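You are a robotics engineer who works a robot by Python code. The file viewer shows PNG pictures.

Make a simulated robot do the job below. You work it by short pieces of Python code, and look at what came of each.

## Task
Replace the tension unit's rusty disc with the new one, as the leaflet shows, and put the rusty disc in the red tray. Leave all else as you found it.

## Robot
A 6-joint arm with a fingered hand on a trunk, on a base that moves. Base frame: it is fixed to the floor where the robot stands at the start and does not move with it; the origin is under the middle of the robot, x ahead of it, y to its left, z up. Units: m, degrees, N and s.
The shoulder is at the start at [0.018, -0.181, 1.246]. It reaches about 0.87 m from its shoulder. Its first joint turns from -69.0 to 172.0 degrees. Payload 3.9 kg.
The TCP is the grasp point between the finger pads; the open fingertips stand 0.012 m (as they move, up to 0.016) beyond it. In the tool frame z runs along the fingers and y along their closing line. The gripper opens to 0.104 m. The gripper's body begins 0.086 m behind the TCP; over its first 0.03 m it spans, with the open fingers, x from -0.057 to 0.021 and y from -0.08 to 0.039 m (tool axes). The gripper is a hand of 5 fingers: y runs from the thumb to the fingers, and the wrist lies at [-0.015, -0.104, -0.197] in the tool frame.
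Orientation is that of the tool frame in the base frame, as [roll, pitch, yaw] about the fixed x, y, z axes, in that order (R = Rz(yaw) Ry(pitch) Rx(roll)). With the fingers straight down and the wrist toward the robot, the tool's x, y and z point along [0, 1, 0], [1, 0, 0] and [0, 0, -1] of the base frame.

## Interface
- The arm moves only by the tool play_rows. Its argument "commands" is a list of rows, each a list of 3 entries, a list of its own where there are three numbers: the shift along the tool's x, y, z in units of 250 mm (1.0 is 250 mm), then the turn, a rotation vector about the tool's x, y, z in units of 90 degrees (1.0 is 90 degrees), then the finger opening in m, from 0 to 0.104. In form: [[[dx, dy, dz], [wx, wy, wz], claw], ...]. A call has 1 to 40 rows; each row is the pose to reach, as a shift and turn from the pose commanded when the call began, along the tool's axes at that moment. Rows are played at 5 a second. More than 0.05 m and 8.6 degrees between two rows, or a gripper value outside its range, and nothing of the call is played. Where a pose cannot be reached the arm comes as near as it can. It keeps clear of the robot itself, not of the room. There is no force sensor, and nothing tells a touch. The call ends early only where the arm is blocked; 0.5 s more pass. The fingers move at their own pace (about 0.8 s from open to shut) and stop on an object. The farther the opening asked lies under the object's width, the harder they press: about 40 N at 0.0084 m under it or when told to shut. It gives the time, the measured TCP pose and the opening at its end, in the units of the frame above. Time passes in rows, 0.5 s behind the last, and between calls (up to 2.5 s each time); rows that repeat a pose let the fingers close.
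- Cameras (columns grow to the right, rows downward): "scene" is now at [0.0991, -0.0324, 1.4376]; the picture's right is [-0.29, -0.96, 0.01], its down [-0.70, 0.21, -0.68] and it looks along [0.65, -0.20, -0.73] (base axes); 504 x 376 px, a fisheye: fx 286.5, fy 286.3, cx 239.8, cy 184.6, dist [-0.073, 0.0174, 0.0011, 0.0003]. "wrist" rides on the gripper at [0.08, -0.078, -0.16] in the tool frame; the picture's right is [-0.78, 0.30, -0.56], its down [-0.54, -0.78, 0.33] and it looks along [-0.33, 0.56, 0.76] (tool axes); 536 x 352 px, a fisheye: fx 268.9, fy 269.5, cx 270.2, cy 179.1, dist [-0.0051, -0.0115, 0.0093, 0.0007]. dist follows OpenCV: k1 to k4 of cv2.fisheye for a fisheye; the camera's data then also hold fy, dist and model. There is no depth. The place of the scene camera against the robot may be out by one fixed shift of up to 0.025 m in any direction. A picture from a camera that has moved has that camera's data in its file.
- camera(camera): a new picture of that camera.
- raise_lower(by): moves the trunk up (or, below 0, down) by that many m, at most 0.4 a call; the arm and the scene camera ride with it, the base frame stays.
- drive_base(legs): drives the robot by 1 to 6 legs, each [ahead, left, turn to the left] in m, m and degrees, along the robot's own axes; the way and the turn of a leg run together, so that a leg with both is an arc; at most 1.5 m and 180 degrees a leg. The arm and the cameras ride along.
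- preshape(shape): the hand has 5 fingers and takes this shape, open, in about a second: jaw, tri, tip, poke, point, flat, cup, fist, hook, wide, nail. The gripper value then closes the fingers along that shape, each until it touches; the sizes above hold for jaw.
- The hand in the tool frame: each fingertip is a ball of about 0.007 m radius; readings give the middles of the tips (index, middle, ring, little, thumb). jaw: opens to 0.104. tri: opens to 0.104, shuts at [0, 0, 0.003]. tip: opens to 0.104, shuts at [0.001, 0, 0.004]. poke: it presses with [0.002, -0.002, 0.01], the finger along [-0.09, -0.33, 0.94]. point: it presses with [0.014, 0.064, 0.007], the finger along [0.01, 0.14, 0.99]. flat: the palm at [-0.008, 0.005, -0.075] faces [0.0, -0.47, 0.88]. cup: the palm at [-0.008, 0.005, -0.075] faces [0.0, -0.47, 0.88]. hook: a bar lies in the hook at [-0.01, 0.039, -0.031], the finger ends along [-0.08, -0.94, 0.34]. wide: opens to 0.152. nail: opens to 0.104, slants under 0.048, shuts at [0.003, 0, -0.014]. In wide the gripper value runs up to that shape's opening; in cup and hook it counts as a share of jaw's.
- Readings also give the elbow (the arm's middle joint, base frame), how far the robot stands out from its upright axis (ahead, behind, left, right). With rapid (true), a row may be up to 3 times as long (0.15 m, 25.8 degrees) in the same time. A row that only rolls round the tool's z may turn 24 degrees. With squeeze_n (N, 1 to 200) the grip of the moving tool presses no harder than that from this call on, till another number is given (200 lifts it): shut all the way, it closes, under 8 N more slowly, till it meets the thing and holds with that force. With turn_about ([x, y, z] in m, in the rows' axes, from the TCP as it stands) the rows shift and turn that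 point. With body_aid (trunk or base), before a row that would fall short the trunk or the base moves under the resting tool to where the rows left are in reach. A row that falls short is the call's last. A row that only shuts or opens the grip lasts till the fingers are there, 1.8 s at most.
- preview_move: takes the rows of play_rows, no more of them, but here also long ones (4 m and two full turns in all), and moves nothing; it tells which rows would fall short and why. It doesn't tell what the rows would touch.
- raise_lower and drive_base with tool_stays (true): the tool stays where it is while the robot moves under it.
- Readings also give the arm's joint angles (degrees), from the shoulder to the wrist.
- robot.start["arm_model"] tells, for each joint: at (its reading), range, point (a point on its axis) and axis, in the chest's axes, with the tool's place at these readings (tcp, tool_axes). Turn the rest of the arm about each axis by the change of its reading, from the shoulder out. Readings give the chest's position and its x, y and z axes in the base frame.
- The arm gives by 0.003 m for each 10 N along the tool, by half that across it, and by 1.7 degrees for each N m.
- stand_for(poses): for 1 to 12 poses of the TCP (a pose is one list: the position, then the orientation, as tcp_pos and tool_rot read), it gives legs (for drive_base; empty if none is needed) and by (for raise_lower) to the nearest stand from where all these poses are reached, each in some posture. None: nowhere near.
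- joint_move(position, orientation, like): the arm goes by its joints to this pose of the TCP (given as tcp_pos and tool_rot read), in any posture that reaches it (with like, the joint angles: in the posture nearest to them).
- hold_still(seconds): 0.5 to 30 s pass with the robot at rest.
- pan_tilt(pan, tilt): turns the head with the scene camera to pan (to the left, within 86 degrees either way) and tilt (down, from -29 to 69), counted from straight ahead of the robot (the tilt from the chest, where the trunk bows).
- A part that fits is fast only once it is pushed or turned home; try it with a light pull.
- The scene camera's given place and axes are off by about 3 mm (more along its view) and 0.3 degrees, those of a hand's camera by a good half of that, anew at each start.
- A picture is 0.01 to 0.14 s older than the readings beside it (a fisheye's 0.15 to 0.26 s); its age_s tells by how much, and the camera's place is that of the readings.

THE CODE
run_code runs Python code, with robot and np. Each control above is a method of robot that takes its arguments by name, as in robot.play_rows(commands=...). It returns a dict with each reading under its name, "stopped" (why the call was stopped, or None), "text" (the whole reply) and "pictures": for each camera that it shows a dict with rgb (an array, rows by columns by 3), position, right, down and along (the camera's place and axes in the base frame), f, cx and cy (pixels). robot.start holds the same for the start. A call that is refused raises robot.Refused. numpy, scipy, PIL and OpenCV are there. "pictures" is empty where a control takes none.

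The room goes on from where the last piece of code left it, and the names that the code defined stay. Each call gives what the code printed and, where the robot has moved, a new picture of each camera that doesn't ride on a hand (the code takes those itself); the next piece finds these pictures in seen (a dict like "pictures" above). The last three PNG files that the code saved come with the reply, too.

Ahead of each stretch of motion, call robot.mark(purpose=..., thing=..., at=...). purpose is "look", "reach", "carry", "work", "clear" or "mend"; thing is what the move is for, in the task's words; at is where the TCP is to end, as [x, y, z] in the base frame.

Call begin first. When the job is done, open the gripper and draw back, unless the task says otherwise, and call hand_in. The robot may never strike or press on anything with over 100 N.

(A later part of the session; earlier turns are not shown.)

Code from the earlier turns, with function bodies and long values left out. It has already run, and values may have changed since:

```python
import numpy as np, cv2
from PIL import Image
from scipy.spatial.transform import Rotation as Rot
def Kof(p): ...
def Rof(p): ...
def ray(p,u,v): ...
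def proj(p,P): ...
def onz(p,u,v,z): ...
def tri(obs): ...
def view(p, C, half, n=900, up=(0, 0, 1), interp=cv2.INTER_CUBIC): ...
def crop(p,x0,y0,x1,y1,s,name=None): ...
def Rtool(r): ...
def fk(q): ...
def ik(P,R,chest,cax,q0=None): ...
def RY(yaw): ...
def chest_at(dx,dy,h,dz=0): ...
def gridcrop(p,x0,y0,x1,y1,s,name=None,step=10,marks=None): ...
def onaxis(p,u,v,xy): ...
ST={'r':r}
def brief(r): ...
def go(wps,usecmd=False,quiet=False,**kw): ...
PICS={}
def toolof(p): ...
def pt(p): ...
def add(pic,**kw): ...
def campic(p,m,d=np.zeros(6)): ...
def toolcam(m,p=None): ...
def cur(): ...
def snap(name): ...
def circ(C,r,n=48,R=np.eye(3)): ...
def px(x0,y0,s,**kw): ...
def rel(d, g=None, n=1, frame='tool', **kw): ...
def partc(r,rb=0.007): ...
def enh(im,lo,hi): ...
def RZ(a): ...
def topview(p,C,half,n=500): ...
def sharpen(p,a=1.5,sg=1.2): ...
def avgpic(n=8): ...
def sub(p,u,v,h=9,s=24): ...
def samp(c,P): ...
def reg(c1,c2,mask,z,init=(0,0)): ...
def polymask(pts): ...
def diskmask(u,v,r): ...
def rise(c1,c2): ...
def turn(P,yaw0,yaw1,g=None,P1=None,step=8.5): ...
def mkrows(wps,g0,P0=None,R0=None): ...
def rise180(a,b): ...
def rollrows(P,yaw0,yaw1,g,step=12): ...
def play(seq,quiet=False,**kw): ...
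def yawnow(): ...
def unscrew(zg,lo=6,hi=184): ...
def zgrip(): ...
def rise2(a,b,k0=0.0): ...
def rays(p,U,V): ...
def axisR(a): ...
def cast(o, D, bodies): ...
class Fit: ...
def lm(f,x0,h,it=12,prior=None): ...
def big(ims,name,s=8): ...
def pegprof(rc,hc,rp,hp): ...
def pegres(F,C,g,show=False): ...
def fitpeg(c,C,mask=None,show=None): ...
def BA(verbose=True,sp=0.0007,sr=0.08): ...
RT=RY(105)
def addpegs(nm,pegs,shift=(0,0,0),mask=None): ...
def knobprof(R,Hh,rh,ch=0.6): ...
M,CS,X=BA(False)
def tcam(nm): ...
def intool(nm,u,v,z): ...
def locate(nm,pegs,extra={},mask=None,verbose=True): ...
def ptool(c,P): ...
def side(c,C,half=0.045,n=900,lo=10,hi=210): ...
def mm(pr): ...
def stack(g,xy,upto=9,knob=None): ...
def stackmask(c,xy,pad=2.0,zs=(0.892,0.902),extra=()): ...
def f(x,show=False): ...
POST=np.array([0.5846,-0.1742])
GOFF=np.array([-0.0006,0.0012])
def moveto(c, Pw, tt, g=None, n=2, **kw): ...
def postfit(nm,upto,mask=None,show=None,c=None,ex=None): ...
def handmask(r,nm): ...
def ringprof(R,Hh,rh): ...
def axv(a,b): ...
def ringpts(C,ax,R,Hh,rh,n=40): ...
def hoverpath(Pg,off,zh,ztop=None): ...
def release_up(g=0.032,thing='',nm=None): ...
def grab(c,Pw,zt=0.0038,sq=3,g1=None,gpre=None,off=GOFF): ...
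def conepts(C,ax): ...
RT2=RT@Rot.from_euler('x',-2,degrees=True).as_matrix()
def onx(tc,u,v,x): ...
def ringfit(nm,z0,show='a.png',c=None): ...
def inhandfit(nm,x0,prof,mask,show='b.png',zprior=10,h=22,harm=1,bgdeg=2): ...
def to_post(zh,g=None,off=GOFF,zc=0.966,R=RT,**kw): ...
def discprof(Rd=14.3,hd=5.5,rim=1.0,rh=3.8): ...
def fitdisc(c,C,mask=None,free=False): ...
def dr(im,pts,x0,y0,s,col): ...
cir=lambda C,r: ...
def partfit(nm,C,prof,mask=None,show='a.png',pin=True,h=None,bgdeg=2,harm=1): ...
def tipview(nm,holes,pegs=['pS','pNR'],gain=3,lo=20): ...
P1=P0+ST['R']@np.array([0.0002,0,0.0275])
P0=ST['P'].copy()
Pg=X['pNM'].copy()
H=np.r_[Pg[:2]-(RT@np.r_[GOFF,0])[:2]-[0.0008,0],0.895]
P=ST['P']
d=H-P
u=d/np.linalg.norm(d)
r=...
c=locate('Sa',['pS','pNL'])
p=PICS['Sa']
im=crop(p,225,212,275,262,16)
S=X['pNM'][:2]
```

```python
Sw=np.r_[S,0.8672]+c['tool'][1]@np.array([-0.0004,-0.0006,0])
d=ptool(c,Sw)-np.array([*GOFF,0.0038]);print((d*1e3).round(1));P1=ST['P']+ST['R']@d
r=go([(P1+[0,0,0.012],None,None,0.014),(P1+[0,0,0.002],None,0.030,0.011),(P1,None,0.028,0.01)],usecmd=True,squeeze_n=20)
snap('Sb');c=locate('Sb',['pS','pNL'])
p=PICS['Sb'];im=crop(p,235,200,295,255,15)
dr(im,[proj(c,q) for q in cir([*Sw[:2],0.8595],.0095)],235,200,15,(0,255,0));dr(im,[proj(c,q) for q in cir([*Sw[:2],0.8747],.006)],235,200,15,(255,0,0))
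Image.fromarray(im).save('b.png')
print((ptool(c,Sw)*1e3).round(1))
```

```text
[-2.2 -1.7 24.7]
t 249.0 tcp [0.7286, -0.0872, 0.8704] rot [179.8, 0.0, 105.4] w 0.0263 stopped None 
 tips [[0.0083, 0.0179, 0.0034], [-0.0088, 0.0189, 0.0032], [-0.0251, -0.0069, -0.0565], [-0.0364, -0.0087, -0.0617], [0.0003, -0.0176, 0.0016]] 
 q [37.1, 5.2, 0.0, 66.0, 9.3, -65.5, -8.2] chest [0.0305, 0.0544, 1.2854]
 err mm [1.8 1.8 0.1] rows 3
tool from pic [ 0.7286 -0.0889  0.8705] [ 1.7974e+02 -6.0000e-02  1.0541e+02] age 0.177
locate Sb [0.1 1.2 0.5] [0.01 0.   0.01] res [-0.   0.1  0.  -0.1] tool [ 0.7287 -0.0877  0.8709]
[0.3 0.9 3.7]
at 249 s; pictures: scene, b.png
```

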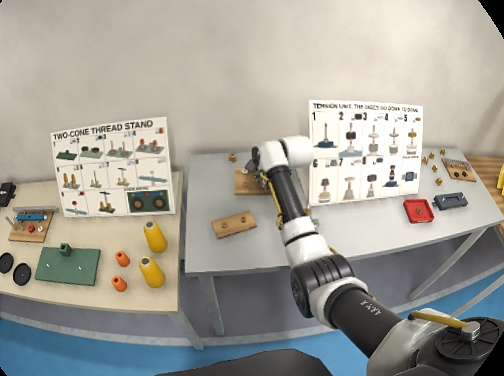

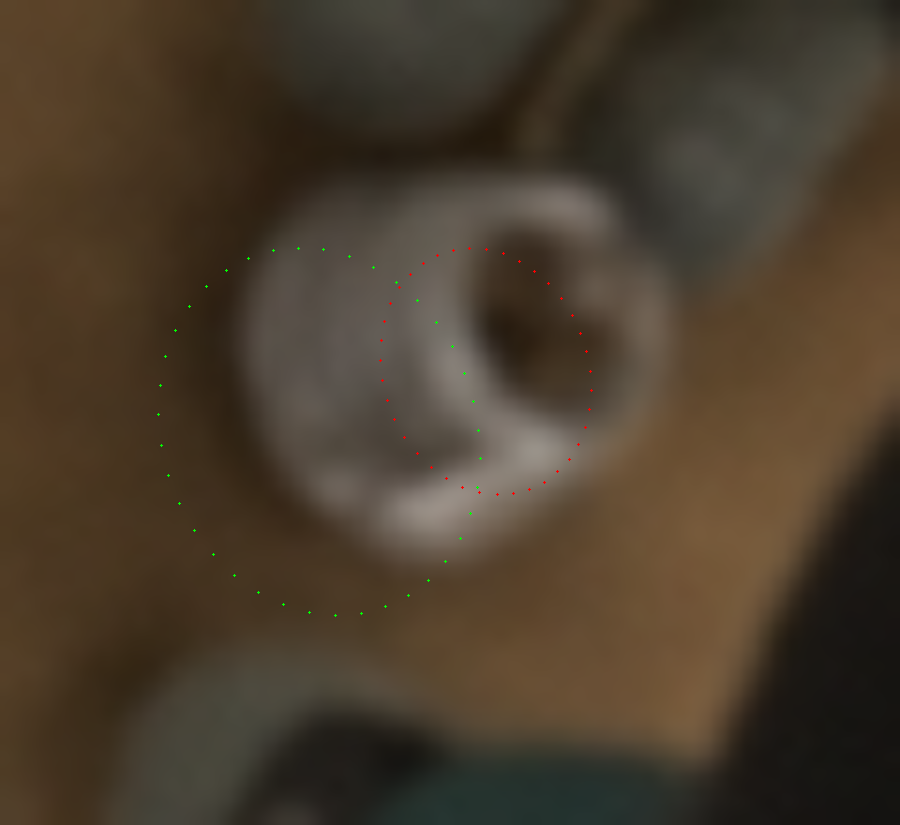

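```python
Image.fromarray(np.clip(cv2.resize(PICS['Sb']['rgb'],None,fx=2,fy=2,interpolation=cv2.INTER_CUBIC).astype(float)*1.4,0,255).astype(np.uint8)).save('a.png')
for z in (0.8747,0.878,0.881,0.884):
    print(z,onz(CS['Sa'],251.6,233.6,z),onz(CS['Sb'],271,221.3,z))
print(X['pNM'])
print([k for k in PICS])
```

```text
0.8747 [ 0.7291379  -0.08674723  0.8747    ] [ 0.73372066 -0.08847996  0.8747    ]
0.878 [ 0.72738465 -0.08568661  0.878     ] [ 0.73156677 -0.08729046  0.878     ]
0.881 [ 0.72579078 -0.08472242  0.881     ] [ 0.72960869 -0.0862091   0.881     ]
0.884 [ 0.72419691 -0.08375823  0.884     ] [ 0.72765061 -0.08512774  0.884     ]
[ 0.7299978  -0.08668433  0.86535711]
['W0', 'W1', 'W2', 'A', 'A2', 'B', 'C', 'D', 'E', 'F', 'G', 'H', 'I', 'J', 'K', 'L', 'M', 'N', 'O', 'U1', 'U811', 'U989', 'U1167', 'U1345', 'U1523', 'U1701', 'U1879', 'V', 'V2', 'K1', 'K2', 'K3', 'K4', 'K5', 'Wa', 'Wb', 'Wc', 'Wd', 'We', 'Wf', 'Wg', 'Wh', 'Sa', 'Sb', 'Sc', 'Sd', 'Se', 'Sf', 'Fa', 'Fb', 'Fc', 'Fd', 'Fe', 'Na', 'Ff', 'Fg', 'Fh', 'Fi', 'Nb', 'Nc', 'Nd', 'Ne', 'Nf', 'Ng', 'Nh', 'Ni', 'Ra', 'Rb', 'Rc', 'Rd', 'Re', 'T1', 'T2', 'T3', 'T4', 'Da', 'Db', 'Dc', 'Dd', 'De', 'Df', 'Dg', 'Dh', 'Di', 'Rf', 'Rg', 'Rh']
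at 249 s; pictures: a.png
```

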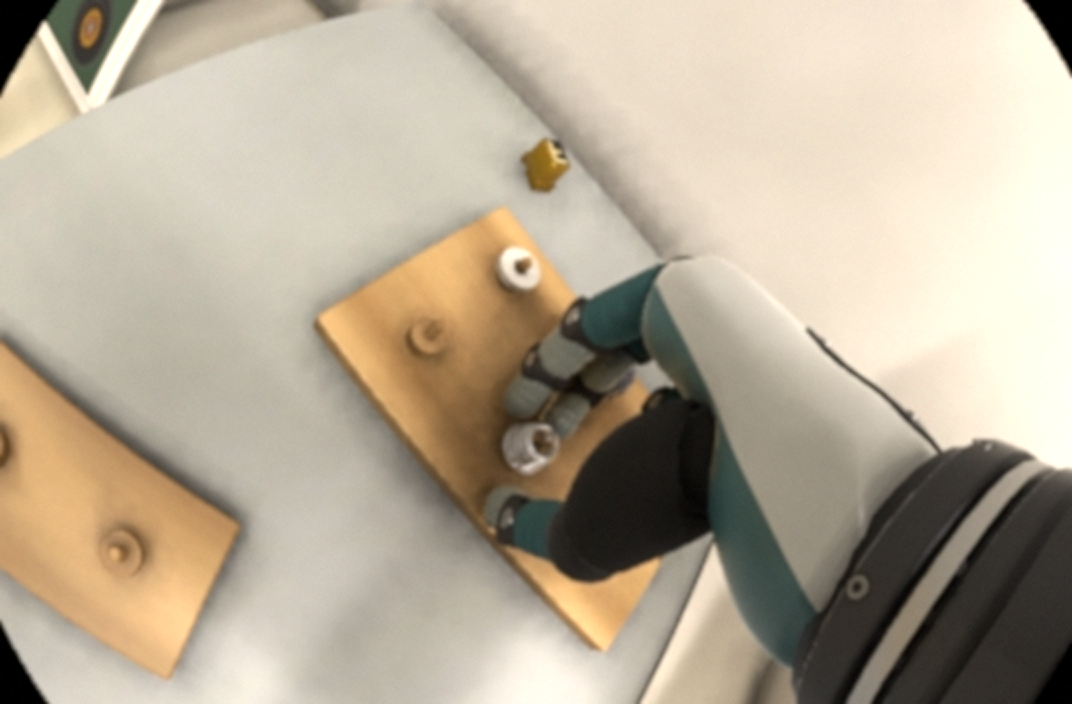

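```python
snap('Sb2');c=locate('Sb2',['pS','pNL'])
outs=[]
for nm in ['Sf','Rh','Sa','Sb2']:
    if nm not in CS: 
        try: locate(nm,['pS'])
        except Exception as e: print(e)
    cc=CS[nm];u,v=proj(cc,np.r_[S,0.868]);x0,y0=int(u)-20,int(v)-20
    im=crop(PICS[nm],x0,y0,x0+42,y0+42,11);im=np.clip(im.astype(float)*(200/np.percentile(im,99)),0,255).astype(np.uint8)
    dr(im,[proj(cc,q) for q in cir([*S,0.8595],.0095)],x0,y0,11,(0,255,0));dr(im,[proj(cc,q) for q in cir([*S,0.8747],.006)],x0,y0,11,(255,0,0));dr(im,[proj(cc,q) for q in cir([*S,0.876],.002)],x0,y0,11,(255,255,0))
    outs.append(im)
Image.fromarray(np.vstack([np.hstack(outs[:2]),np.hstack(outs[2:])])).save('a.png')
```

```text
tool from pic [ 0.7286 -0.0889  0.8705] [ 1.7974e+02 -6.0000e-02  1.0541e+02] age 0.177
locate Sb2 [0.1 1.2 0.4] [0.01 0.   0.01] res [-0.   0.   0.  -0.1] tool [ 0.7287 -0.0877  0.8709]
locate Sf [-1.3 -0.2  0.2] [-0.    0.    0.01] res [-0.  0.] tool [ 0.7235 -0.0857  0.9047]
at 249 s; pictures: a.png
```

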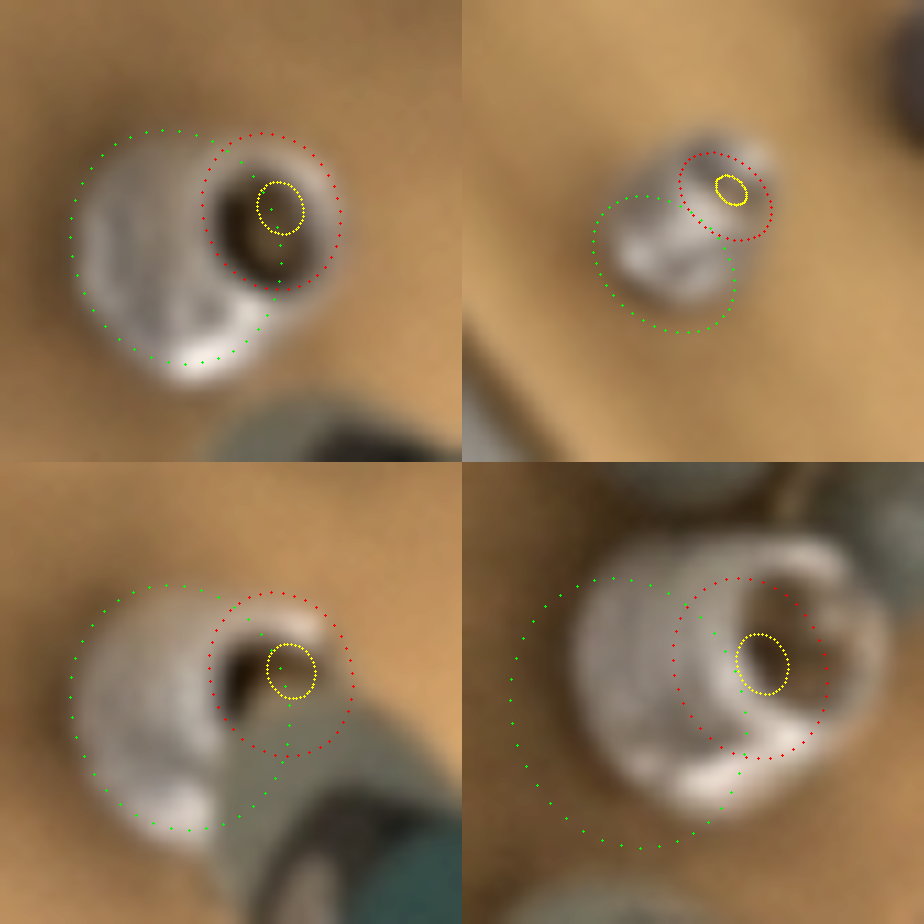

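```python
outs=[]
for nm in ['Rh','Sa','Sb2']:
    cc=CS[nm];row=[]
    for k in ['pS','pNL','pFL','pNM']:
        Q=X[k][:2];u,v=proj(cc,np.r_[Q,0.868]);x0,y0=max(0,int(u)-18),int(v)-18
        im=crop(PICS[nm],x0,y0,x0+36,y0+36,9);im=np.clip(im.astype(float)*(220/np.percentile(im,99)),0,255).astype(np.uint8)
        dr(im,[proj(cc,q) for q in cir([*Q,0.866],.00625)],x0,y0,9,(0,255,0));dr(im,[proj(cc,q) for q in cir([*Q,0.876],.002)],x0,y0,9,(255,0,0))
        row.append(im)
    outs.append(np.hstack(row))
Image.fromarray(np.vstack(outs)).save('a.png')
for nm in ['Sf','Sa','Sb2']: print(nm,PICS[nm]['r']['tcp_pos'],PICS[nm]['position'],CS[nm]['position'],PICS[nm].get('age_s'))
```

```text
Sf [0.7248, -0.0856, 0.9048] [ 0.6282 -0.0304  1.0646] [ 0.62631688 -0.02969391  1.06498179] 0.166
Sa [0.7298, -0.0835, 0.8962] [ 0.6338 -0.0288  1.0551] [ 0.63263459 -0.02836871  1.05633966] 0.174
Sb2 [0.7286, -0.0872, 0.8704] [ 0.6319 -0.0341  1.0307] [ 0.63148754 -0.03201554  1.03132306] 0.177
at 249 s; pictures: a.png
```

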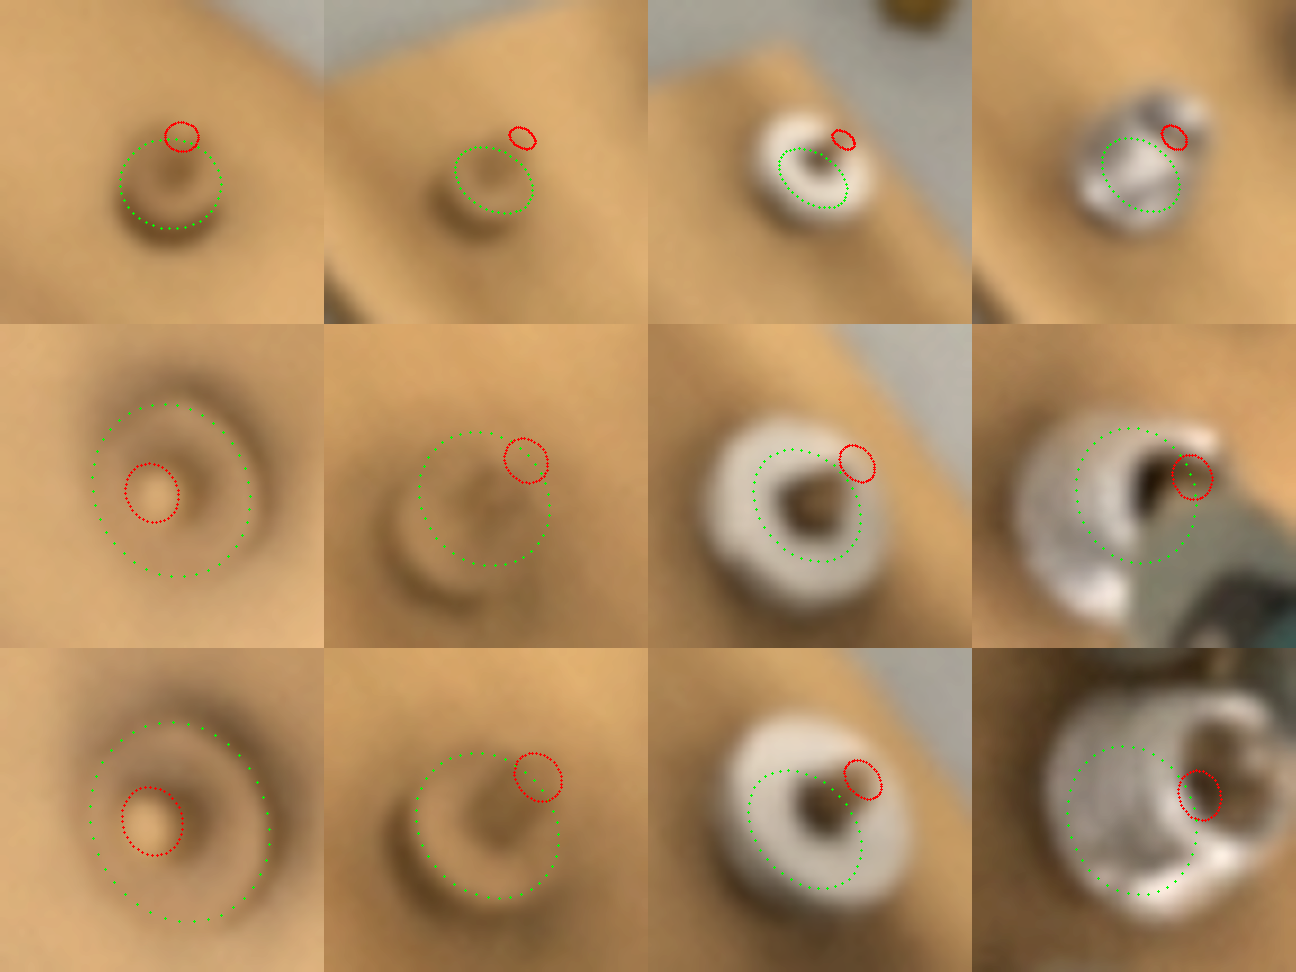

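```python
c=CS['Sb2'];p=PICS['Sb2']
S2=np.array([0.7297,-0.0863])
im=crop(p,240,200,290,248,18);im=np.clip(im.astype(float)*1.7,0,255).astype(np.uint8)
dr(im,[proj(c,q) for q in cir([*S2,0.866],.0095)],240,200,18,(0,255,0));dr(im,[proj(c,q) for q in cir([*S2,0.8812],.006)],240,200,18,(255,0,0));dr(im,[proj(c,q) for q in cir([*S2,0.8812],.004)],240,200,18,(255,255,0))
Image.fromarray(im).save('a.png')
print((ptool(c,[*S2,0.8735])*1e3).round(1))
```

```text
[ 1.1  1.3 -2.6]
at 249 s; pictures: a.png
```

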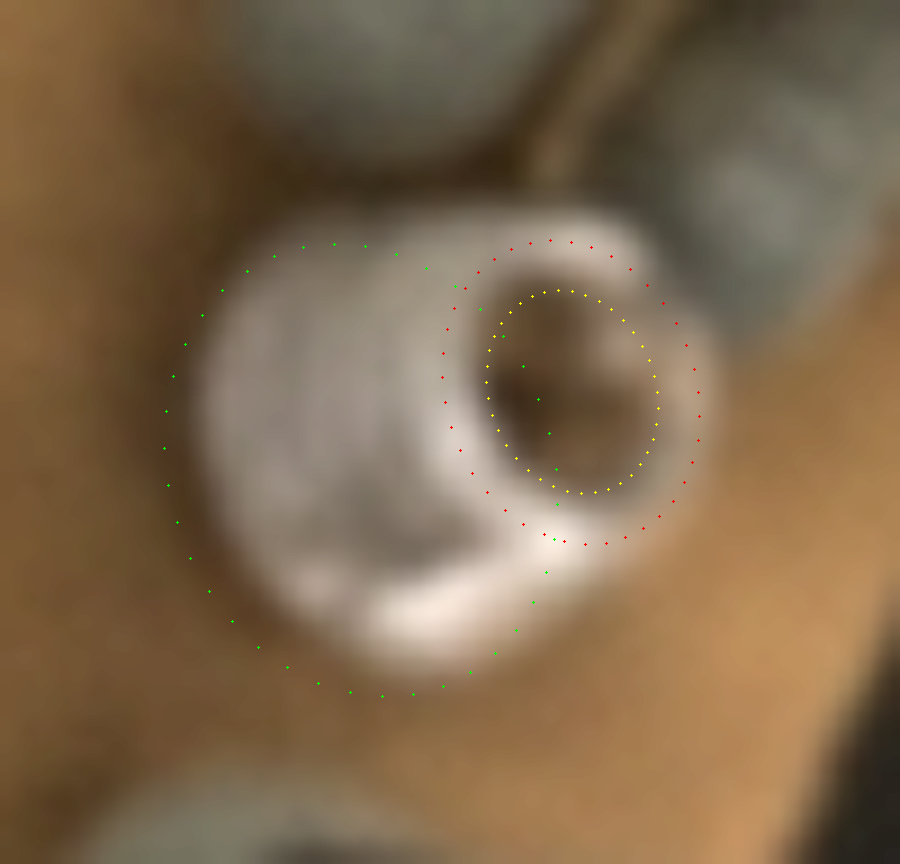

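```python
P1=ST['P']+ST['R']@np.array([0.0014,0.0008,-0.0060])
r=go([(P1,None,0.028,0.004),(P1,None,0.0,0.01)],usecmd=True,squeeze_n=4);partc(r)
robot.mark(purpose='carry',thing='spring',at=[0.5832,-0.1745,0.920])
r=go([(P1+[0,0,0.006],None,None,0.006),(P1+[0,0,0.022],None,None,0.008),(P1+[0,0,0.023],None,None,0.008)],usecmd=True);partc(r)
snap('Sc2')
gridcrop(PICS['Sc2'],225,190,305,270,11,'b.png')
```

```text
t 251.5 tcp [0.7281, -0.0861, 0.8762] rot [179.9, 0.0, 105.4] w 0.0092 stopped None 
 tips [[0.0092, 0.0109, 0.0043], [-0.0089, 0.0126, 0.0047], [-0.0254, -0.0067, -0.058], [-0.0359, -0.0083, -0.0637], [0.0001, -0.0145, 0.0029]] 
 q [37.0, 5.0, 0.0, 67.2, 9.0, -66.7, -7.8] chest [0.031, 0.0543, 1.2854]
 err mm [ 0.9  1.3 -0.1] rows 3
 circle through tips: centre [-0.9  0.2] part dia 15.5 z [4.3 4.7 2.9]
t 252.8 tcp [0.7274, -0.0861, 0.8994] rot [179.9, 0.0, 105.3] w 0.0095 stopped None 
 tips [[0.0079, 0.0108, 0.0035], [-0.0089, 0.0126, 0.0047], [-0.0243, -0.0054, -0.0613], [-0.0375, -0.0062, -0.067], [0.0001, -0.0145, 0.0029]] 
 q [37.6, 5.2, 0.0, 70.7, 8.9, -70.7, -7.2] chest [0.0309, 0.0546, 1.2872]
 err mm [0.2 1.3 0.1] rows 4
 circle through tips: centre [-1.8 -0.1] part dia 15.1 z [3.5 4.7 2.9]
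tool from pic [ 0.7279 -0.0857  0.8996] [ 1.7988e+02 -1.3000e-01  1.0524e+02] age 0.184
at 253 s; pictures: scene, b.png
```

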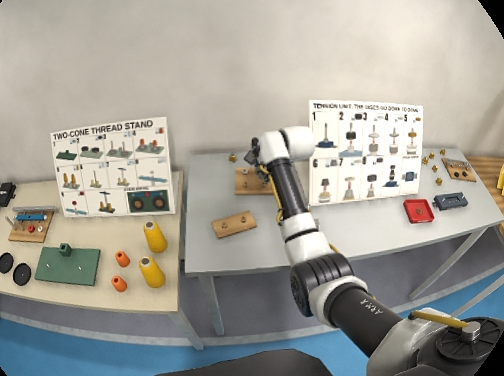

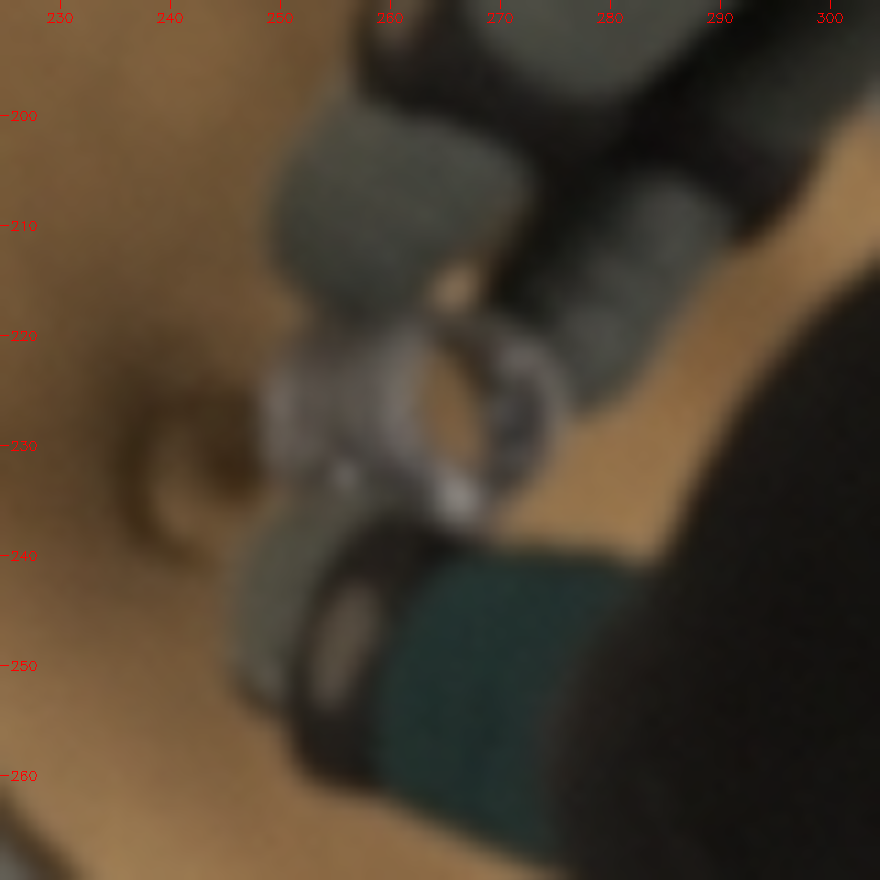

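```python
r=to_post(0.955,off=np.array([-0.0010,0.0015]),zc=0.968,usecmd=True);partc(r)
snap('Sd2');c=locate('Sd2',['pS','pNR','pNL'])
print('post tip in tool',(ptool(c,[*POST,0.9365])*1e3).round(1))
p=PICS['Sd2'];tc=tcam('Sd2')
im=gridcrop(p,215,205,285,260,14,None,marks=[proj(c,np.array([*POST,0.9365]))]);im=np.clip(im.astype(float)*1.3,0,255).astype(np.uint8)
dr(im,[proj(tc,q) for q in cir([-0.001,0.0,0.011],.0095)],215,205,14,(0,255,0));dr(im,[proj(tc,q) for q in cir([-0.001,0,-0.004],.006)],215,205,14,(255,0,0))
dr(im,[proj(c,q) for q in cir([*POST,0.9083],.011)],215,205,14,(0,0,255))
Image.fromarray(im).save('a.png')
```

```text
t 255.0 tcp [0.5853, -0.1723, 0.9547] rot [179.9, 0.0, 105.4] w 0.0112 stopped None 
 tips [[0.0079, 0.0108, 0.0035], [-0.0089, 0.0126, 0.0047], [-0.0251, -0.0059, -0.062], [-0.0375, -0.0062, -0.067], [0.0001, -0.0145, 0.0029]] 
 q [12.5, 26.2, 0.0, 115.1, 26.7, -87.0, 6.3] chest [0.0297, 0.0525, 1.2874]
 err mm [ 2.4  1.3 -0.3] rows 9
 circle through tips: centre [-1.8 -0.1] part dia 15.1 z [3.5 4.7 2.9]
tool from pic [ 0.5837 -0.1726  0.9529] [1.7989e+02 4.0000e-02 1.0531e+02] age 0.172
locate Sd2 [1.  0.6 1.9] [ 0.02 -0.03  0.01] res [-0.1  0.1  0.1  0.   0.1 -0.3] tool [ 0.5847 -0.172   0.9548]
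post tip in tool [-2.1 -0.7 18.3]
at 255 s; pictures: scene, a.png
```

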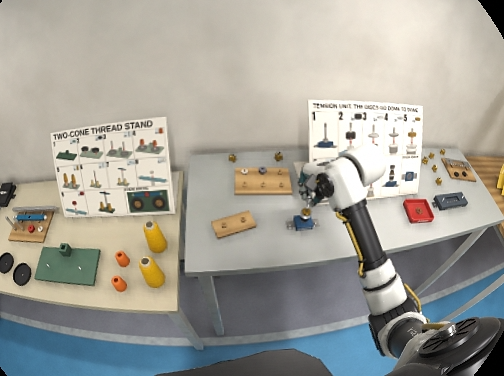

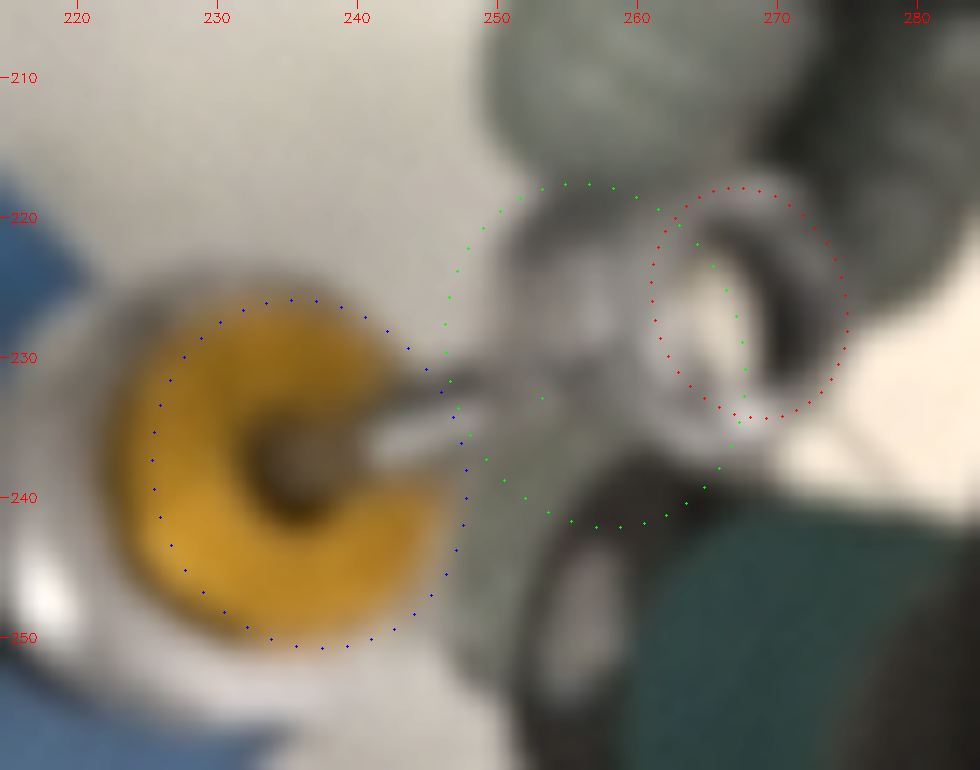

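```python
P1=ST['P']+ST['R']@np.array([0.0005,-0.0012,0.0058])
r=go([(P1+[0,0,0.0025],None,None,0.012),(P1+[0,0,0.0005],None,None,0.01),(P1,None,None,0.01)],usecmd=True,quiet=True)
def springview(nm):
    c=locate(nm,['pS','pNR','pNL']);print('post tip in tool',(ptool(c,[*POST,0.9365])*1e3).round(1))
    p=PICS[nm];tc=tcam(nm)
    im=gridcrop(p,222,200,292,255,14,None);im=np.clip(im.astype(float)*1.4,0,255).astype(np.uint8)
    dr(im,[proj(c,q) for q in cir([*POST,0.9365],.0025)],222,200,14,(0,255,0));dr(im,[proj(tc,q) for q in cir([-0.001,0,-0.004],.006)],222,200,14,(255,0,0))
    dr(im,[proj(c,q) for q in cir([*POST,0.9083],.011)],222,200,14,(0,0,255))
    Image.fromarray(im).save('a.png');return c
snap('Se2');c=springview('Se2')
```

```text
err mm [-0.5  1.  -0.4] rows 3
tool from pic [ 0.5831 -0.1724  0.9476] [ 1.7988e+02 -4.0000e-02  1.0536e+02] age 0.19
locate Se2 [ 0.  -0.7  1.5] [ 0.02 -0.02 -0.04] res [-0.  -0.1  0.1  0.2  0.1 -0.1] tool [ 0.5831 -0.1731  0.9491]
post tip in tool [-1.5  1.1 12.6]
at 256 s; pictures: scene, a.png
```

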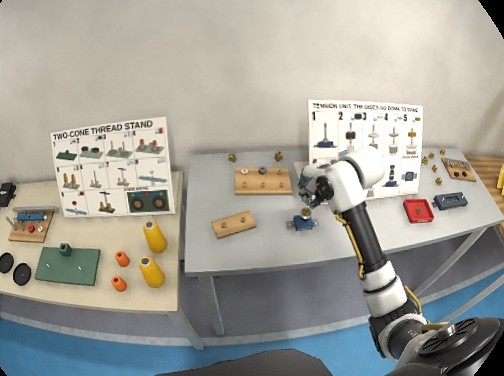

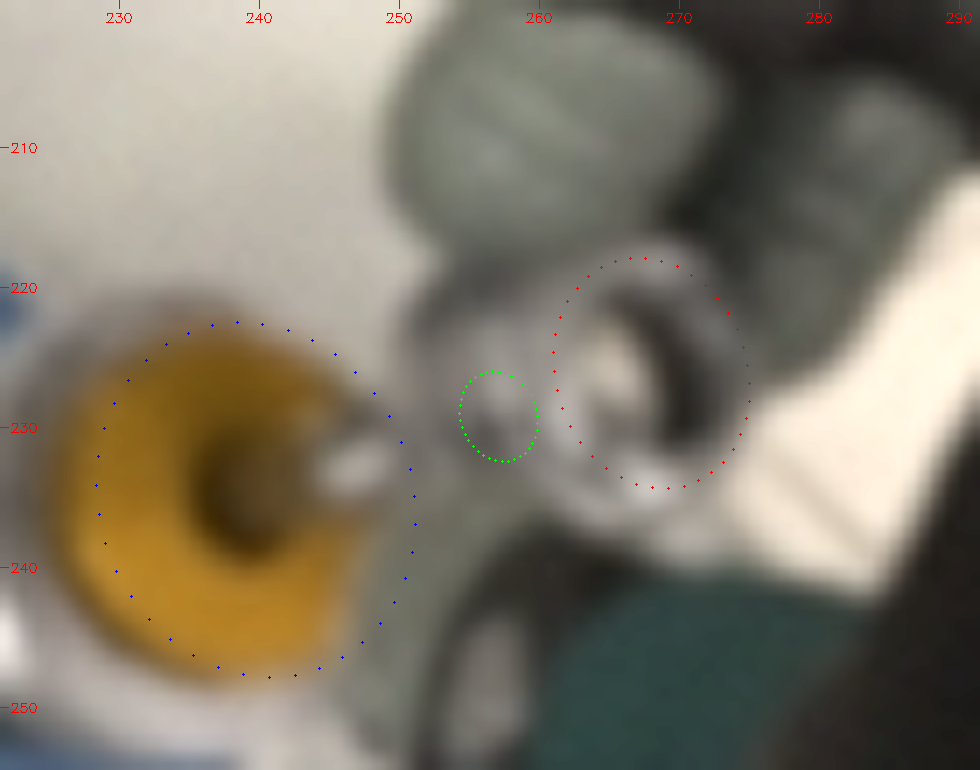

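```python
P0=ST['P'].copy();R=ST['R']
r=go([(P0+R@np.array([0.0009,0.0001,0.001]),None,None,0.01),(P0+R@np.array([0.0009,0.0002,0.006]),None,None,0.003),(P0+R@np.array([-0.0001,0.0006,0.0165]),None,None,0.004),(P0+R@np.array([-0.0001,0.0006,0.017]),None,None,0.004)],usecmd=True);partc(r)
snap('Sf2');c=springview('Sf2')
```

```text
t 257.5 tcp [0.583, -0.1742, 0.9318] rot [179.9, 0.0, 105.4] w 0.0112 stopped None 
 tips [[0.0079, 0.0108, 0.0035], [-0.0089, 0.0126, 0.0047], [-0.0251, -0.0059, -0.062], [-0.0375, -0.0062, -0.067], [0.0001, -0.0145, 0.0029]] 
 q [10.5, 25.3, 0.0, 113.1, 25.7, -83.4, 5.0] chest [0.0295, 0.0526, 1.2874]
 err mm [ 0.8 -0.8 -0.4] rows 7
 circle through tips: centre [-1.8 -0.1] part dia 15.1 z [3.5 4.7 2.9]
tool from pic [ 0.5839 -0.1731  0.9312] [ 1.7998e+02 -1.0000e-02  1.0539e+02] age 0.193
locate Sf2 [-0.8 -0.4  0.6] [ 0.02 -0.01 -0.01] res [-0.1 -0.  -0.   0.2  0.1 -0.2] tool [ 0.5832 -0.1734  0.9318]
post tip in tool [-1.1  1.2 -4.7]
at 258 s; pictures: scene, a.png
```

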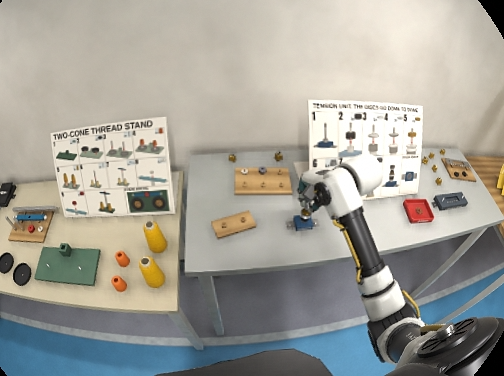

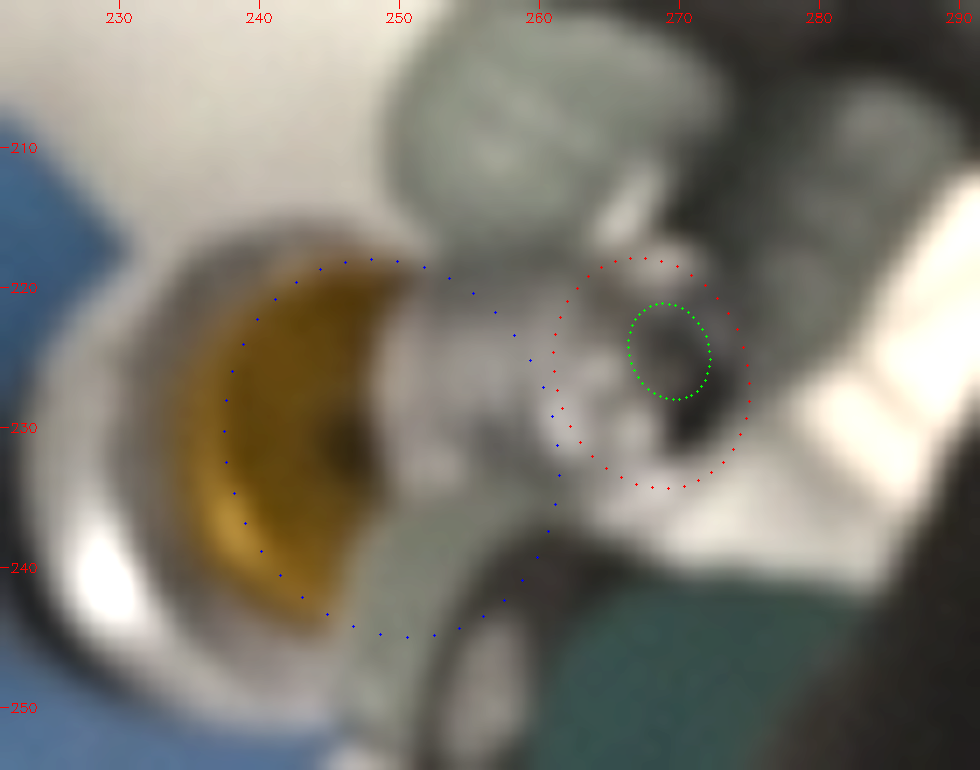

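```python
print(Rot.from_matrix(RT.T@RT2).as_rotvec(degrees=True))
P0=ST['P'].copy();R=ST['R'];P1=P0+R@np.array([0,0.0003,0.0120])
r=go([(P1+[0,0,0.003],None,None,0.005),(P1,None,None,0.01)],usecmd=True,quiet=True);partc(r)
robot.mark(purpose='clear',thing='spring',at=[float(P1[0]),float(P1[1]),0.956])
r=go([(P1,None,0.028,0.01),(P1+[0,0,0.012],None,None,0.013),(np.r_[P1[:2],0.955],None,None,0.025),(np.r_[P1[:2],0.956],None,None,0.025)],usecmd=True,quiet=True)
snap('Sg2');c=locate('Sg2',['pS','pNR','pNL'])
im=gridcrop(PICS['Sg2'],205,205,275,260,14,None)
dr(im,[proj(c,q) for q in cir([*POST,0.9365],.0025)],205,205,14,(0,255,0));dr(im,[proj(c,q) for q in cir([*POST,0.9235],.006)],205,205,14,(255,0,0));dr(im,[proj(c,q) for q in cir([*POST,0.9083],.011)],205,205,14,(0,0,255))
Image.fromarray(im).save('a.png')
```

```text
[-2.00000000e+00  5.45168129e-18  1.31157272e-16]
 err mm [ 1.1 -0.4  0.8] rows 3
 circle through tips: centre [-1.8 -0.1] part dia 15.1 z [3.5 4.7 2.9]
 err mm [ 2.2  0.7 -1. ] rows 4
tool from pic [ 0.5849 -0.1714  0.9543] [ 1.7982e+02 -2.0000e-02  1.0534e+02] age 0.183
locate Sg2 [ 0.1 -0.3  0.5] [-0.    0.02 -0.02] res [-0.  -0.9  0.5  0.  -0.8  1.3] tool [ 0.585  -0.1717  0.9548]
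at 260 s; pictures: scene, a.png
```

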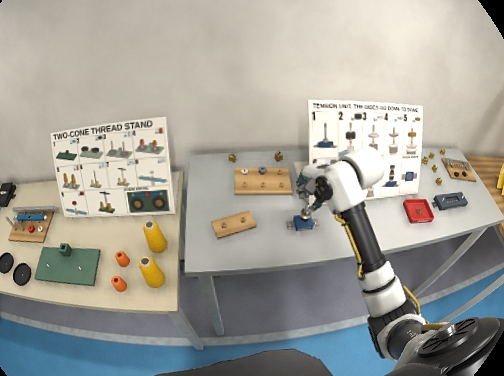

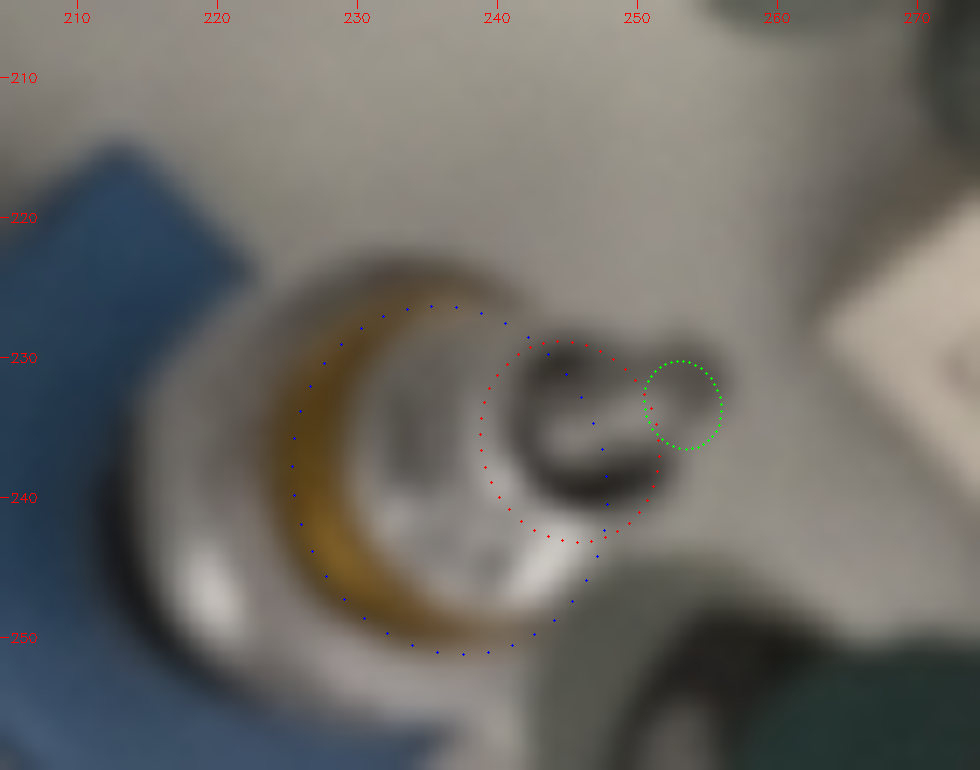

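```python
Pg=X['pFL'].copy()
H=np.r_[Pg[:2]-(RT2@np.r_[GOFF,0.0])[:2]-[0.0015,0.0012],0.886]
robot.mark(purpose='reach',thing='washer',at=[float(H[0]),float(H[1]),0.871])
P=ST['P'];d=H-P;d[2]=0;u=d/np.linalg.norm(d)
r=go([(P+u*0.02+[0,0,0.001],RT2,0.030,0.02),(P+d*0.55+[0,0,-0.014],RT2,0.034,0.035),(H-u*0.028+[0,0,0.022],RT2,None,0.035),(H-u*0.007+[0,0,0.010],RT2,None,0.025),(H-u*0.001+[0,0,0.003],RT2,None,0.025),(H+[0,0,0.0006],RT2,None,0.02),(H,RT2,None,0.02)],usecmd=True,squeeze_n=20)
snap('Wa2');c=locate('Wa2',['pS','pNL','pNM'])
Image.fromarray(cv2.resize(PICS['Wa2']['rgb'],None,fx=2,fy=2,interpolation=cv2.INTER_CUBIC)).save('b.png')
m=handmask(r,'Wa2')
C,x=partfit('Wa2',np.r_[Pg[:2],0.8674],ringprof(9.7,2.7,3.5),m)
print(C,'washer mid in tool',(ptool(c,C)*1e3).round(1))
```

```text
t 263.1 tcp [0.7886, -0.0386, 0.8871] rot [177.8, 0.2, 105.3] w 0.0323 stopped None 
 tips [[0.0091, 0.0245, 0.004], [-0.0078, 0.0245, 0.0039], [-0.0256, -0.0075, -0.0563], [-0.0368, -0.0078, -0.0617], [-0.0001, -0.0239, 0.0029]] 
 q [51.6, 0.4, 0.0, 42.2, 4.5, -53.9, -7.1] chest [0.0314, 0.0535, 1.2866]
 err mm [1.6 0.8 1.1] rows 13
tool from pic [ 0.7884 -0.0376  0.8864] [1.7779e+02 1.6000e-01 1.0546e+02] age 0.171
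Traceback (most recent call last):
  File "code41", line 58, in lm
    r0=g(x)
  File "code43", line 5, in <lambda>
    d,e=lm(lambda d:pegres(F,C+np.r_[d,0]*1e-3,PG),[0,0],0.2,8);C2=C+np.r_[d,0]*1e-3
                    ~~~~~~^^^^^^^^^^^^^^^^^^^^^^^^
  File "code42", line 8, in pegres
    def pegres(F,C,g,show=False): return F.res([(C,(0,0,1),pegprof(*g))],show,ao=(C-[0,0,g[1]*1e-3],g[0]*1e-3,0.004))
                                         ~~~~~^^^^^^^^^^^^^^^^^^^^^^^^^^^^^^^^^^^^^^^^^^^^^^^^^^^^^^^^^^^^^^^^^^^^^^^
  File "code41", line 49, in res
    B=np.stack(L,-1).astype(np.float32).reshape(s.h,s.ss,s.w,s.ss,-1).mean((1,3))
      ~~~~~~~~~~~~~~~~~~~~~~~~~~~~~~~~~~~~~~~~~^^^^^^^^^^^^^^^^^^^^^^
ValueError: can only specify one unknown dimension
at 263 s; pictures: scene
```

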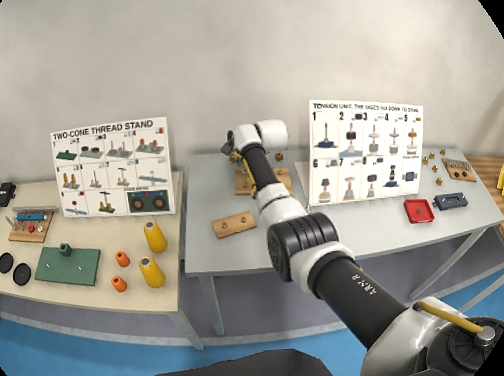

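```python
p=PICS['Wa2'];c0=campic(p,M,np.zeros(6))
im=cv2.resize(p['rgb'],None,fx=2,fy=2,interpolation=cv2.INTER_CUBIC)
for k in ['pS','pNL','pNM','pNR','pFR','pFM','pFL']:
    uv=proj(c0,X[k]);print(k,uv.round(1));dr(im,[uv],0,0,2,(0,255,0))
Image.fromarray(im).save('b.png')
```

```text
pS [ 71.5 398.4]
pNL [205.5 279.3]
pNM [255.5 329.3]
pNR [297.6 366.7]
pFR [327.6 318.5]
pFM [292.  280.3]
pFL [250.8 231.9]
at 263 s; pictures: b.png
```

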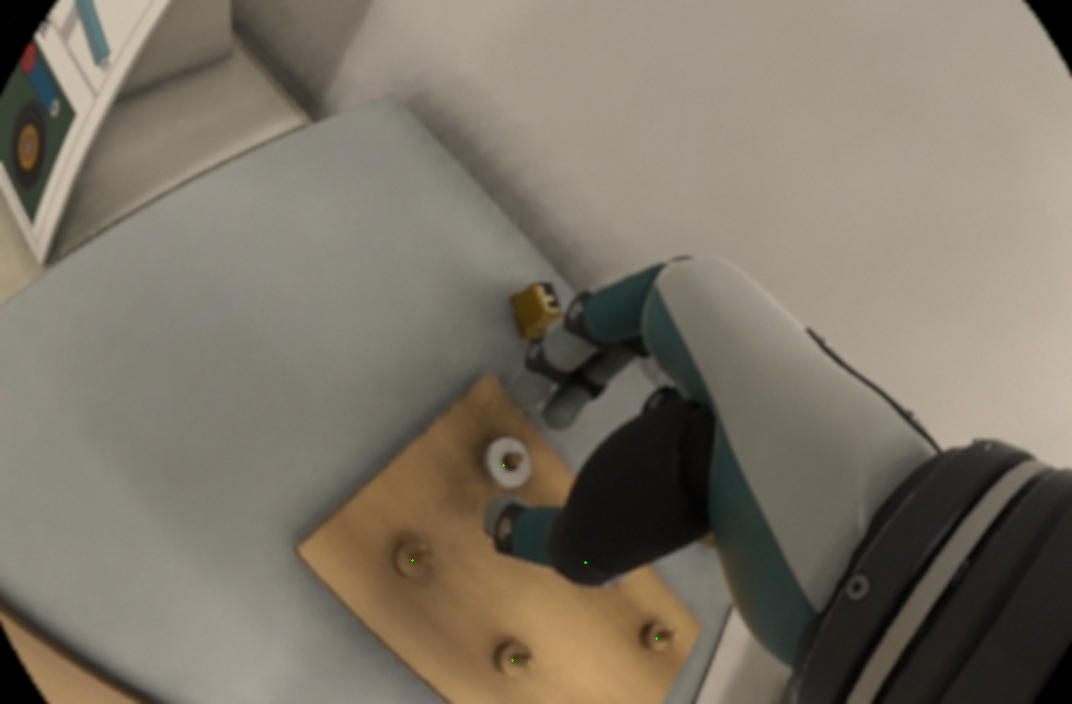

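```python
c=locate('Wa2',['pNL','pNM','pFR'])
m=handmask(r,'Wa2')
C,x=partfit('Wa2',np.r_[Pg[:2],0.8674],ringprof(9.7,2.7,3.5),m)
print(C,'washer mid in tool',(ptool(c,C)*1e3).round(1))
```

```text
locate Wa2 [-0.4  0.4 -0.7] [ 0.02 -0.   -0.07] res [ 0.3 -0.1 -0.3 -0.  -0.1  0.4] tool [ 0.788  -0.0372  0.8857]
part [ 0.3 -0.   0.4  0.2] 5.55
[ 0.79004485 -0.03848631  0.8674    ] washer mid in tool [-1.7  0.9 18.4]
at 263 s; pictures: a.png
```

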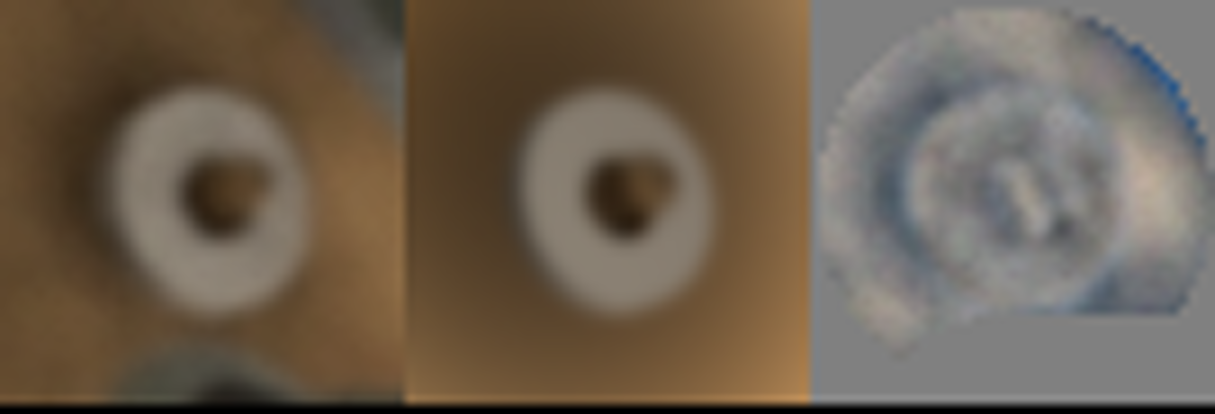

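```python
d=ptool(c,C)-np.array([-0.0006,0.0010,0.0033]);print((d*1e3).round(1));P1=ST['P']+ST['R']@d
r=go([(P1+[0,0,0.006],None,0.032,0.012),(P1+[0,0,0.0008],None,0.029,0.011),(P1,None,0.029,0.01)],usecmd=True,squeeze_n=20)
snap('Wb2');c=locate('Wb2',['pNL','pNM','pFR'])
m=handmask(r,'Wb2')
C2,x=partfit('Wb2',C,ringprof(9.7,2.7,3.5),m)
print(C2,'washer mid in tool',(ptool(c,C2)*1e3).round(1))
```

```text
[-1.1 -0.1 15.1]
t 264.2 tcp [0.7894, -0.0393, 0.8737] rot [177.7, 0.2, 105.3] w 0.0298 stopped None 
 tips [[0.0089, 0.0209, 0.0043], [-0.0083, 0.0207, 0.0037], [-0.0248, -0.007, -0.0548], [-0.0368, -0.0078, -0.0617], [0.0003, -0.0202, 0.0018]] 
 q [52.5, 0.5, 0.0, 37.6, 4.8, -50.2, -7.5] chest [0.0313, 0.0538, 1.2867]
 err mm [1.7 1.1 2.8] rows 3
tool from pic [ 0.7891 -0.0375  0.8705] [177.65   0.22 105.36] age 0.174
locate Wb2 [ 0.8  0.4 -0.1] [ 0.02 -0.01 -0.05] res [ 0.3 -0.1 -0.2 -0.1 -0.1  0.2] tool [ 0.7899 -0.0371  0.8704]
part [ 0.2 -0.3 -1.2  0.3] 4.93
[ 0.79025509 -0.03883586  0.8674    ] washer mid in tool [-1.8 -0.3  3. ]
at 264 s; pictures: scene, a.png
```

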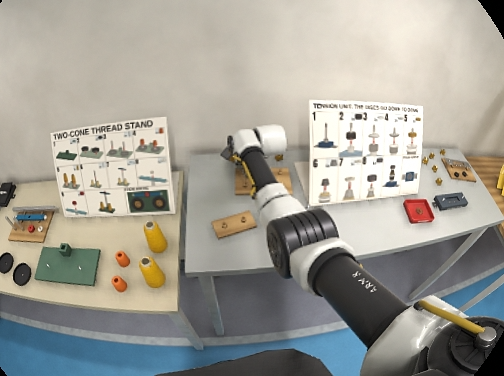

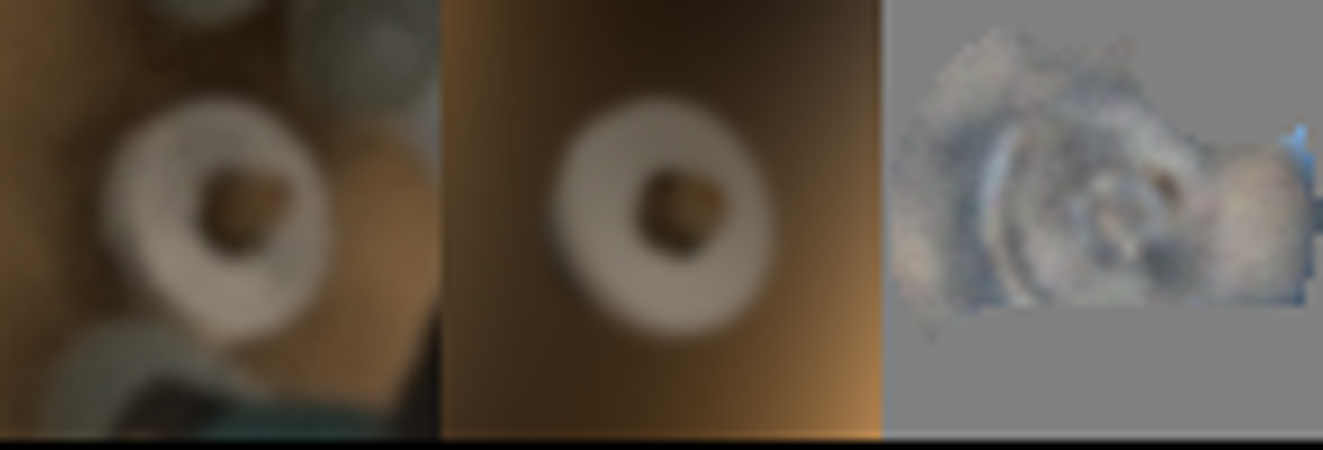

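```python
P1=ST['P']+ST['R']@np.array([-0.0010,-0.0010,0.0])
r=go([(P1,None,0.029,0.004),(P1,None,0.0,0.01)],usecmd=True,squeeze_n=3);partc(r)
robot.mark(purpose='carry',thing='washer',at=[0.5832,-0.1745,0.930])
r=go([(P1+[0,0,0.006],None,None,0.006),(P1+[0,0,0.022],None,None,0.008),(P1+[0,0,0.023],None,None,0.008)],usecmd=True);partc(r)
snap('Wc2')
gridcrop(PICS['Wc2'],225,190,305,270,11,'b.png')
```

```text
t 266.0 tcp [0.7873, -0.0397, 0.8731] rot [177.8, 0.2, 105.3] w 0.0095 stopped None 
 tips [[0.0091, 0.0099, 0.0054], [-0.0084, 0.0121, 0.0039], [-0.0251, -0.0074, -0.0587], [-0.0353, -0.0081, -0.0651], [-0.0006, -0.0148, 0.0027]] 
 q [52.3, 0.5, 0.0, 38.2, 4.8, -50.7, -7.5] chest [0.0309, 0.0542, 1.2866]
 err mm [0.3 1.9 2.2] rows 2
 circle through tips: centre [-1.1 -0.4] part dia 14.9 z [5.4 3.9 2.7]
t 267.2 tcp [0.7891, -0.0402, 0.8933] rot [177.7, 0.2, 105.2] w 0.0091 stopped None 
 tips [[0.0091, 0.0099, 0.0054], [-0.0084, 0.0123, 0.0029], [-0.0247, -0.0077, -0.0598], [-0.0367, -0.0079, -0.066], [0.0007, -0.0155, 0.0028]] 
 q [51.4, 0.7, 0.0, 43.8, 4.7, -55.3, -7.1] chest [0.0318, 0.054, 1.2867]
 err mm [ 2.1  1.4 -0.6] rows 4
 circle through tips: centre [-1.3 -0.8] part dia 15.7 z [5.4 2.9 2.8]
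tool from pic [ 0.7875 -0.0402  0.8925] [1.7761e+02 1.3000e-01 1.0522e+02] age 0.163
at 267 s; pictures: scene, b.png
```

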